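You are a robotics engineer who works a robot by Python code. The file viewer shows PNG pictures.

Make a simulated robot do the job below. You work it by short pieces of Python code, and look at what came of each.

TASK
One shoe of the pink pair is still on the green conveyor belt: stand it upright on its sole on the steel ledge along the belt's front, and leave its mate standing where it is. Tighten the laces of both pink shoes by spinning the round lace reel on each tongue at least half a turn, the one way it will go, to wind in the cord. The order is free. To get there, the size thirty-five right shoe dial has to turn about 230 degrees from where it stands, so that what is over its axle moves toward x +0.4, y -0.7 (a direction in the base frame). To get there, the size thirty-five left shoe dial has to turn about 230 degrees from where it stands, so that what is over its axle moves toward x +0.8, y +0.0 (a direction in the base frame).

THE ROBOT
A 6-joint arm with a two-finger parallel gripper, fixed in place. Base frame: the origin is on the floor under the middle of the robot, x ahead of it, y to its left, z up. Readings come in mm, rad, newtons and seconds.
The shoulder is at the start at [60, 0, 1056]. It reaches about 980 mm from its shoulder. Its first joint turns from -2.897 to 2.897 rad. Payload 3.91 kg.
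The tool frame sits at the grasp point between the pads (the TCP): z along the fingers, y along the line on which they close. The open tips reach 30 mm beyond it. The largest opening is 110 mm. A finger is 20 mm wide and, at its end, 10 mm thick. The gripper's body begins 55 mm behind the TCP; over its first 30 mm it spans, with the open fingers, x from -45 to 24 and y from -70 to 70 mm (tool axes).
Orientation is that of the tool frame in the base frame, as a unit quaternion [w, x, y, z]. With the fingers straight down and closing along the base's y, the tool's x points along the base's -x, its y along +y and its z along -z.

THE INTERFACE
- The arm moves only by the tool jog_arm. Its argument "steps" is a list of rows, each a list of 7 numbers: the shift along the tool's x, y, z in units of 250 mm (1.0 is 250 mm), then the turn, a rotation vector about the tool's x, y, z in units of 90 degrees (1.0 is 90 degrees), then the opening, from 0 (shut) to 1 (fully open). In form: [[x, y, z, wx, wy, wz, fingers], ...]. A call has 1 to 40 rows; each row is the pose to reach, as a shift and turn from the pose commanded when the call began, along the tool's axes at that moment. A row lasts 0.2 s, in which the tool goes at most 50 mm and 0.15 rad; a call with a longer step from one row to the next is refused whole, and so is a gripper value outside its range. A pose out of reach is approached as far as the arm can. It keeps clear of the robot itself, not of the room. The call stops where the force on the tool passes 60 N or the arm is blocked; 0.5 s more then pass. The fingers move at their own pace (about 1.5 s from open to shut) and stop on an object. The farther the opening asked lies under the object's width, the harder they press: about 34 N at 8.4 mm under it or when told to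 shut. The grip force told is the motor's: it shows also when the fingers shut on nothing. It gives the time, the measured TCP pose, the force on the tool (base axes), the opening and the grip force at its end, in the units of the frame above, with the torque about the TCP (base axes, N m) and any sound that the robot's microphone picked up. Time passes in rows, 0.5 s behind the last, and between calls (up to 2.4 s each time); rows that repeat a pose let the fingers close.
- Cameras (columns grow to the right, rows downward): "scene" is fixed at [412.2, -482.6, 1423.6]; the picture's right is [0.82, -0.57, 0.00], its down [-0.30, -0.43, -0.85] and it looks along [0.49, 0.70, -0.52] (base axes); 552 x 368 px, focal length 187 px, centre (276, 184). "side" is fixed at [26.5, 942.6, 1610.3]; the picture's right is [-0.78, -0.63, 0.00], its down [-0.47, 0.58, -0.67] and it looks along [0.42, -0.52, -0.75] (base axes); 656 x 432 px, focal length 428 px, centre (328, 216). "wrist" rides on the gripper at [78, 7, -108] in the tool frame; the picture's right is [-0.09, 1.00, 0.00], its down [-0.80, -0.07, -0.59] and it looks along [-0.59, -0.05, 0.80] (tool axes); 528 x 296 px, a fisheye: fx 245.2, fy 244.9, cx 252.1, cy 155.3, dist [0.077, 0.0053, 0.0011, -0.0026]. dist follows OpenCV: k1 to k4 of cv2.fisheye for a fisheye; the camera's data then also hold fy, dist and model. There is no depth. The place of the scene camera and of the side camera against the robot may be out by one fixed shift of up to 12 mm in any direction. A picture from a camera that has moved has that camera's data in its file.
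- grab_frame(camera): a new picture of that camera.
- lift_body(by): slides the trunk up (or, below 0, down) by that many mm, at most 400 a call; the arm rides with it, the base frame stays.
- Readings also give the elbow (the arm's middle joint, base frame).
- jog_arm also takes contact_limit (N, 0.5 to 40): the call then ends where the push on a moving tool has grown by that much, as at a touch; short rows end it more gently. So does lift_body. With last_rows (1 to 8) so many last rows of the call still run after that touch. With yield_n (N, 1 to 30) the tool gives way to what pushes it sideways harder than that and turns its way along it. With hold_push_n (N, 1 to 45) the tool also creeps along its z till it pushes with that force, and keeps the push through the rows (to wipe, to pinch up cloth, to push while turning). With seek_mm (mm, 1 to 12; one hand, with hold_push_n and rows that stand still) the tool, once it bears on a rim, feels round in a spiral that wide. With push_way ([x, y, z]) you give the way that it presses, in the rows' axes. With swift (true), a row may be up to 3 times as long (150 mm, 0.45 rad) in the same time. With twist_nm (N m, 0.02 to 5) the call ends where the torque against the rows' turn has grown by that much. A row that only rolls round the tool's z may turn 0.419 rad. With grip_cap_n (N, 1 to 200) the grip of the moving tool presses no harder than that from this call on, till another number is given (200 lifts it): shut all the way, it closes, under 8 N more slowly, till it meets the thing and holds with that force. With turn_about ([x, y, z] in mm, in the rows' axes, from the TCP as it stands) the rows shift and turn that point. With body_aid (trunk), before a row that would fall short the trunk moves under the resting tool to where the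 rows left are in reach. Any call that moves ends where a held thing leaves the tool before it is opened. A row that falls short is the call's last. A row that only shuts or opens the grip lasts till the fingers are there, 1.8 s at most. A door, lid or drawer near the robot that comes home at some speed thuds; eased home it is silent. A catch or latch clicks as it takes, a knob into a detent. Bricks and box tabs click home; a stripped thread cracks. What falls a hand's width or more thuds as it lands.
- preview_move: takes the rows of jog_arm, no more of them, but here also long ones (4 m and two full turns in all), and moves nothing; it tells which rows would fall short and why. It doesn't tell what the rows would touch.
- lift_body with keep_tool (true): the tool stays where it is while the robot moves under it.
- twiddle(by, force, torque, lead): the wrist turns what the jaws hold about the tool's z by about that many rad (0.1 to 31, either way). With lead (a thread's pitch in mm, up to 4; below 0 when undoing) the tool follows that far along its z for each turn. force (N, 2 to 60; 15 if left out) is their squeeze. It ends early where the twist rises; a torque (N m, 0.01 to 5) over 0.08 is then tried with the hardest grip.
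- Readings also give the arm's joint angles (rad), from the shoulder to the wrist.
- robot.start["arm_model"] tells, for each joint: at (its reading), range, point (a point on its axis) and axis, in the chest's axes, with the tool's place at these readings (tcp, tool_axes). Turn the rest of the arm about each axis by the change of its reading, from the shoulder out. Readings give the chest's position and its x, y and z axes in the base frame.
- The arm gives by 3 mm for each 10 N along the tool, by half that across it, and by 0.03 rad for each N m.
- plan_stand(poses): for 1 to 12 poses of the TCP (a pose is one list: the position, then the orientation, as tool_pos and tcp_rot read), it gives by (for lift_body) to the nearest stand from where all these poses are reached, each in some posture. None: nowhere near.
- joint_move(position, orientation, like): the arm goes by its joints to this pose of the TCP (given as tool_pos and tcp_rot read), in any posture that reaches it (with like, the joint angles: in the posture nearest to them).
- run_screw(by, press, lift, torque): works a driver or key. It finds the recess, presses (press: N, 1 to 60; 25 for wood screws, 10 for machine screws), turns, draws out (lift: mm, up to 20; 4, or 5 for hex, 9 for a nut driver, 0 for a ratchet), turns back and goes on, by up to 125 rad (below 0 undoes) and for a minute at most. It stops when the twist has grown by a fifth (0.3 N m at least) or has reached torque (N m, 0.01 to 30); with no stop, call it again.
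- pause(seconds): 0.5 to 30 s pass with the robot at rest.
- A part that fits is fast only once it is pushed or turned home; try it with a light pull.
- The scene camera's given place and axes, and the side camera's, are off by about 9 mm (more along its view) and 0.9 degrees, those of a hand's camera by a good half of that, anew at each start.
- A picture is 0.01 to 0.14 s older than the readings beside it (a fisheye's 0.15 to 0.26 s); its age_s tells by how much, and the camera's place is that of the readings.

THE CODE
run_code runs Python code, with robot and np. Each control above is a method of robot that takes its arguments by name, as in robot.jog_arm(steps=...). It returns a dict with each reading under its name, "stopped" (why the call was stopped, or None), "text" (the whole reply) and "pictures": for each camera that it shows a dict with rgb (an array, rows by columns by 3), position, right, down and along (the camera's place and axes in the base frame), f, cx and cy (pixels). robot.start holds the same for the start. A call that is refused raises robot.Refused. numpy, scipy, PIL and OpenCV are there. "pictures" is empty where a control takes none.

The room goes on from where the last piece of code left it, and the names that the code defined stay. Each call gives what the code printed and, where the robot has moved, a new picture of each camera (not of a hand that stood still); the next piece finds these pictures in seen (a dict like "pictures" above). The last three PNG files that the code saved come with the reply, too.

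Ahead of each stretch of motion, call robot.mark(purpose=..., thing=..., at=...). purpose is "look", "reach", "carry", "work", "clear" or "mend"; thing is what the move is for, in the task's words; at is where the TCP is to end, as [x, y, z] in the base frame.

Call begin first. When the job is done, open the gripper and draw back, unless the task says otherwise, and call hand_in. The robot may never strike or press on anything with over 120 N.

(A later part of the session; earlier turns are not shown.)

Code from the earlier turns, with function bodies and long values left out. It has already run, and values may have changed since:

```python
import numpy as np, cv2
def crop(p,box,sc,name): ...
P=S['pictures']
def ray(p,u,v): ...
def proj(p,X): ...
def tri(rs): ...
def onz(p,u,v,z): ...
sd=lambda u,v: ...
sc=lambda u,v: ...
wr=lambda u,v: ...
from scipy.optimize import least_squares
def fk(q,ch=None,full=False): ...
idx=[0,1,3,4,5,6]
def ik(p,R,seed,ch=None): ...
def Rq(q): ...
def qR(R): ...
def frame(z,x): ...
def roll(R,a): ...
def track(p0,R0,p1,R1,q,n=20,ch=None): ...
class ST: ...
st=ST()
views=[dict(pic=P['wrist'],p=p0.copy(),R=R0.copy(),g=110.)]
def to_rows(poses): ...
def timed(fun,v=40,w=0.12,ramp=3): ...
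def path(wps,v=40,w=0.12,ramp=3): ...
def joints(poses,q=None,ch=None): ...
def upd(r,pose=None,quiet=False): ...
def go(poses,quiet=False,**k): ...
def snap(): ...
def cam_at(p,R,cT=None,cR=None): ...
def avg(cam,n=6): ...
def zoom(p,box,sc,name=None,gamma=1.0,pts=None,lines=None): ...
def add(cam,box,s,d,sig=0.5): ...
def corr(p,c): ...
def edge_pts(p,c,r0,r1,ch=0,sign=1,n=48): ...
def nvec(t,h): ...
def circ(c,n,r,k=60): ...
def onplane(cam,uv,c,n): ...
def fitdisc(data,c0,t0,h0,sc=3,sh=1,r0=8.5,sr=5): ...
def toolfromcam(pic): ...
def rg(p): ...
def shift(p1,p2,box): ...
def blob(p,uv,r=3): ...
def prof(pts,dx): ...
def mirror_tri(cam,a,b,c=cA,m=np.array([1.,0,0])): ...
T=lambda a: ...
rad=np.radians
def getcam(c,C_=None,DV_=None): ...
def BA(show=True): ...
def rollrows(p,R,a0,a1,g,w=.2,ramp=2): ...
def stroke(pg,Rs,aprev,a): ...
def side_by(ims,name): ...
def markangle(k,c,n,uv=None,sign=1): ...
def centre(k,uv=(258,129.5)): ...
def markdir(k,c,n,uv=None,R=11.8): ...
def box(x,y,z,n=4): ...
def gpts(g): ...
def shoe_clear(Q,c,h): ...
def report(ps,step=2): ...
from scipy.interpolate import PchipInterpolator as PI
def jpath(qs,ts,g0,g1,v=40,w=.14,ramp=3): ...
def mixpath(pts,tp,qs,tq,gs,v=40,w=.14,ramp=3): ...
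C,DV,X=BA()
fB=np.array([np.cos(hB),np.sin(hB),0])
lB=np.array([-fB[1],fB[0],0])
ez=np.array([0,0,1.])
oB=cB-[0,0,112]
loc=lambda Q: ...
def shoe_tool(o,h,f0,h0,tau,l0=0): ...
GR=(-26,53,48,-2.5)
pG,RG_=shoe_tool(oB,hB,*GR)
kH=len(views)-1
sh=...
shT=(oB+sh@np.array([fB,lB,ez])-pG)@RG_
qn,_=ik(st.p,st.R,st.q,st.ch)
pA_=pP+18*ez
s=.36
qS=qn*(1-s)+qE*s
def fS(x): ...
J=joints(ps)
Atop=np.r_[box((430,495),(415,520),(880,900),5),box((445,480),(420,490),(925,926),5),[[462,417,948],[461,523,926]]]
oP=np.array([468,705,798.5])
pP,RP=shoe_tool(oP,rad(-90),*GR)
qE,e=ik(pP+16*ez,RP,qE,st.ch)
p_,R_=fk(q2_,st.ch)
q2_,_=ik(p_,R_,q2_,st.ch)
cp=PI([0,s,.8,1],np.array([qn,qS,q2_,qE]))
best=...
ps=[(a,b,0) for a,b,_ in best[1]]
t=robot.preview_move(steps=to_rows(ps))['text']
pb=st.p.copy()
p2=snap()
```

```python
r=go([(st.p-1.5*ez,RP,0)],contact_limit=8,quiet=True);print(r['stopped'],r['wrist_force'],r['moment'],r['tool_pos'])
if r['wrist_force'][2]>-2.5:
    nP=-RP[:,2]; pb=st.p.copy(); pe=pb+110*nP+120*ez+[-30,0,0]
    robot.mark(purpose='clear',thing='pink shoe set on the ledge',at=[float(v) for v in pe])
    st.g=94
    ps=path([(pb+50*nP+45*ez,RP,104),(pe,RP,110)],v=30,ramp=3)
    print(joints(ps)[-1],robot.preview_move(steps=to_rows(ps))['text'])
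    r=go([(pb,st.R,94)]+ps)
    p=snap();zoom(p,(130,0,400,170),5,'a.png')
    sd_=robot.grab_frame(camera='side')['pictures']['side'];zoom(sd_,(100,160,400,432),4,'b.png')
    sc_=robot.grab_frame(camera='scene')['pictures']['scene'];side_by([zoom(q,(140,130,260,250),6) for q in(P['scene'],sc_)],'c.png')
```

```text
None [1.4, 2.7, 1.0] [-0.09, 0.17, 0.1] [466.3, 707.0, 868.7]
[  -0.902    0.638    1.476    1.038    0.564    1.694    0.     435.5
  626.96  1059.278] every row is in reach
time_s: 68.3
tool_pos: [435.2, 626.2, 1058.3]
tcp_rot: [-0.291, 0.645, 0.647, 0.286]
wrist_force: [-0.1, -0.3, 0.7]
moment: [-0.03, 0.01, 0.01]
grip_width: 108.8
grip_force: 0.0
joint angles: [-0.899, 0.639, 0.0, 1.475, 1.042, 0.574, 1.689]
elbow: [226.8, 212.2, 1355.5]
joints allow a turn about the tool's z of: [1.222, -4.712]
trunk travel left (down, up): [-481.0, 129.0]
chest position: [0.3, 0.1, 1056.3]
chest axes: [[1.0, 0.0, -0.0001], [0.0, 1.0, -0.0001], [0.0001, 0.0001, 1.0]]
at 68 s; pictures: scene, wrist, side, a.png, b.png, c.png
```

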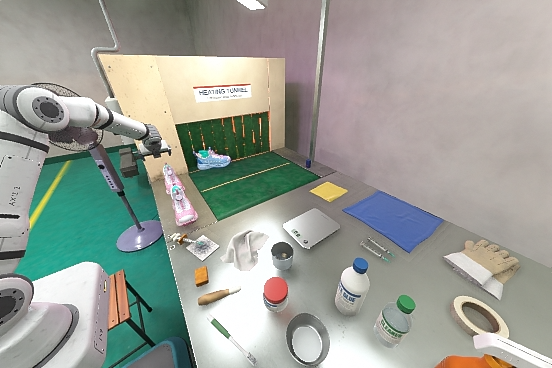

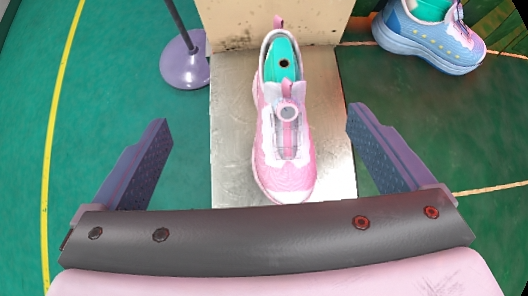

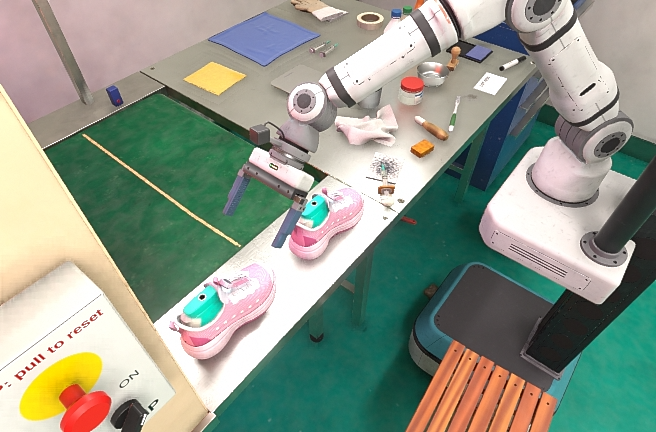

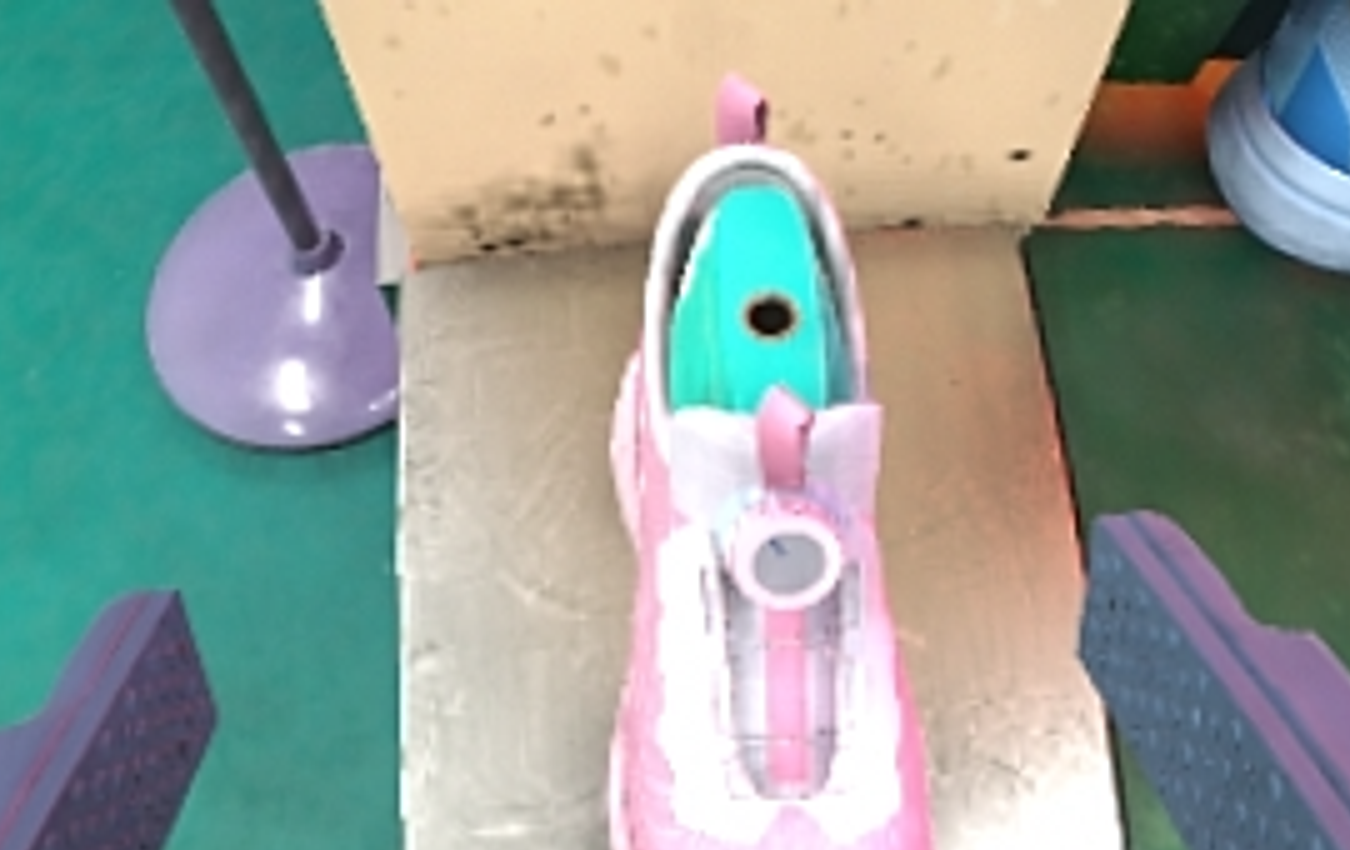

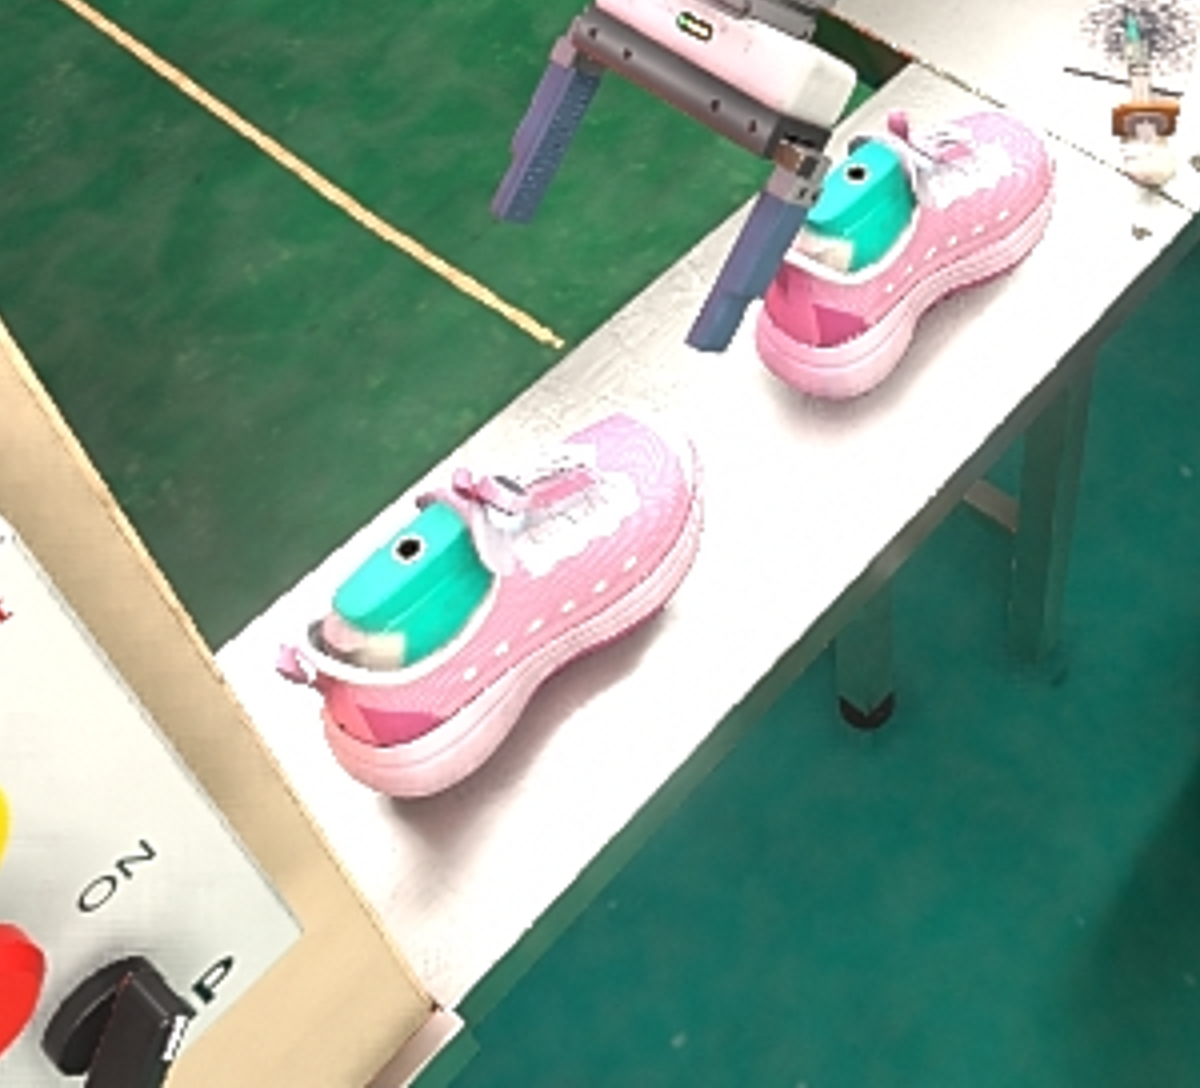

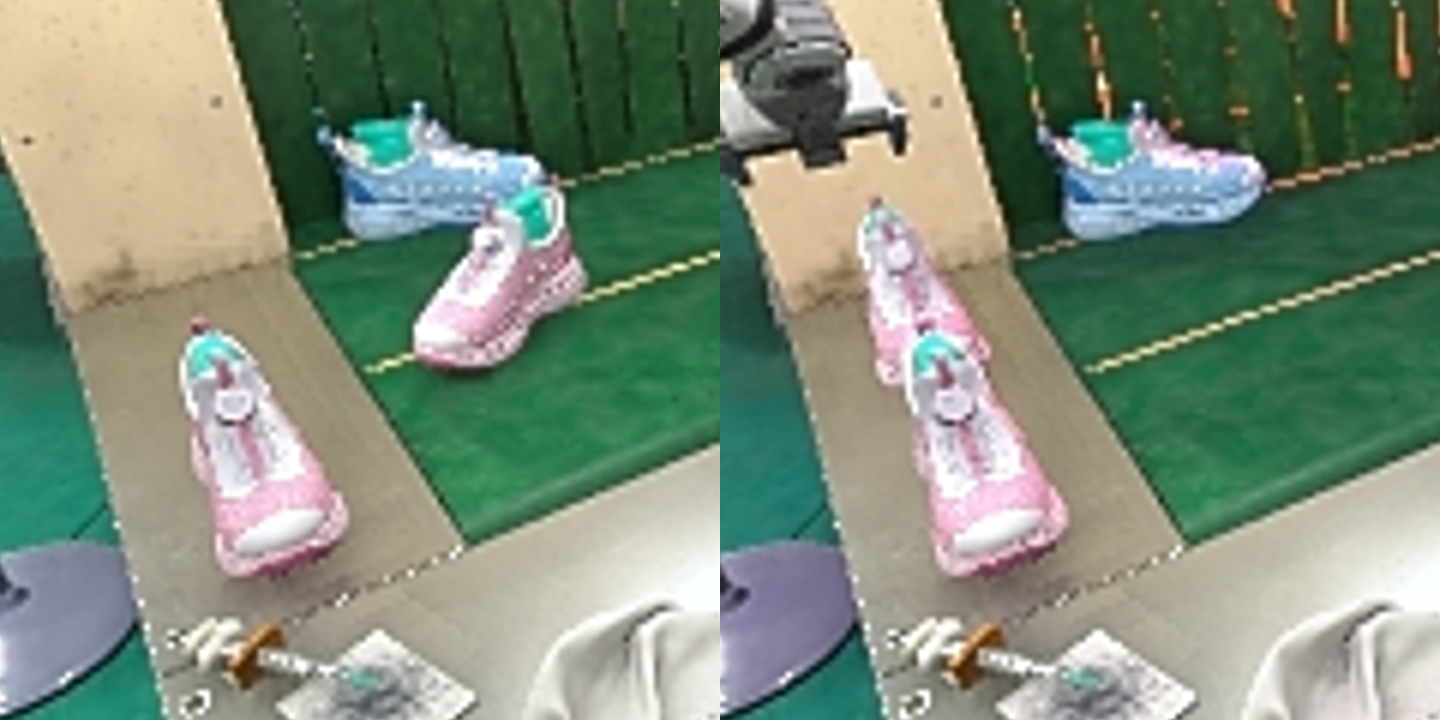

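Request:
hand_in()

```text
Handed in.
```

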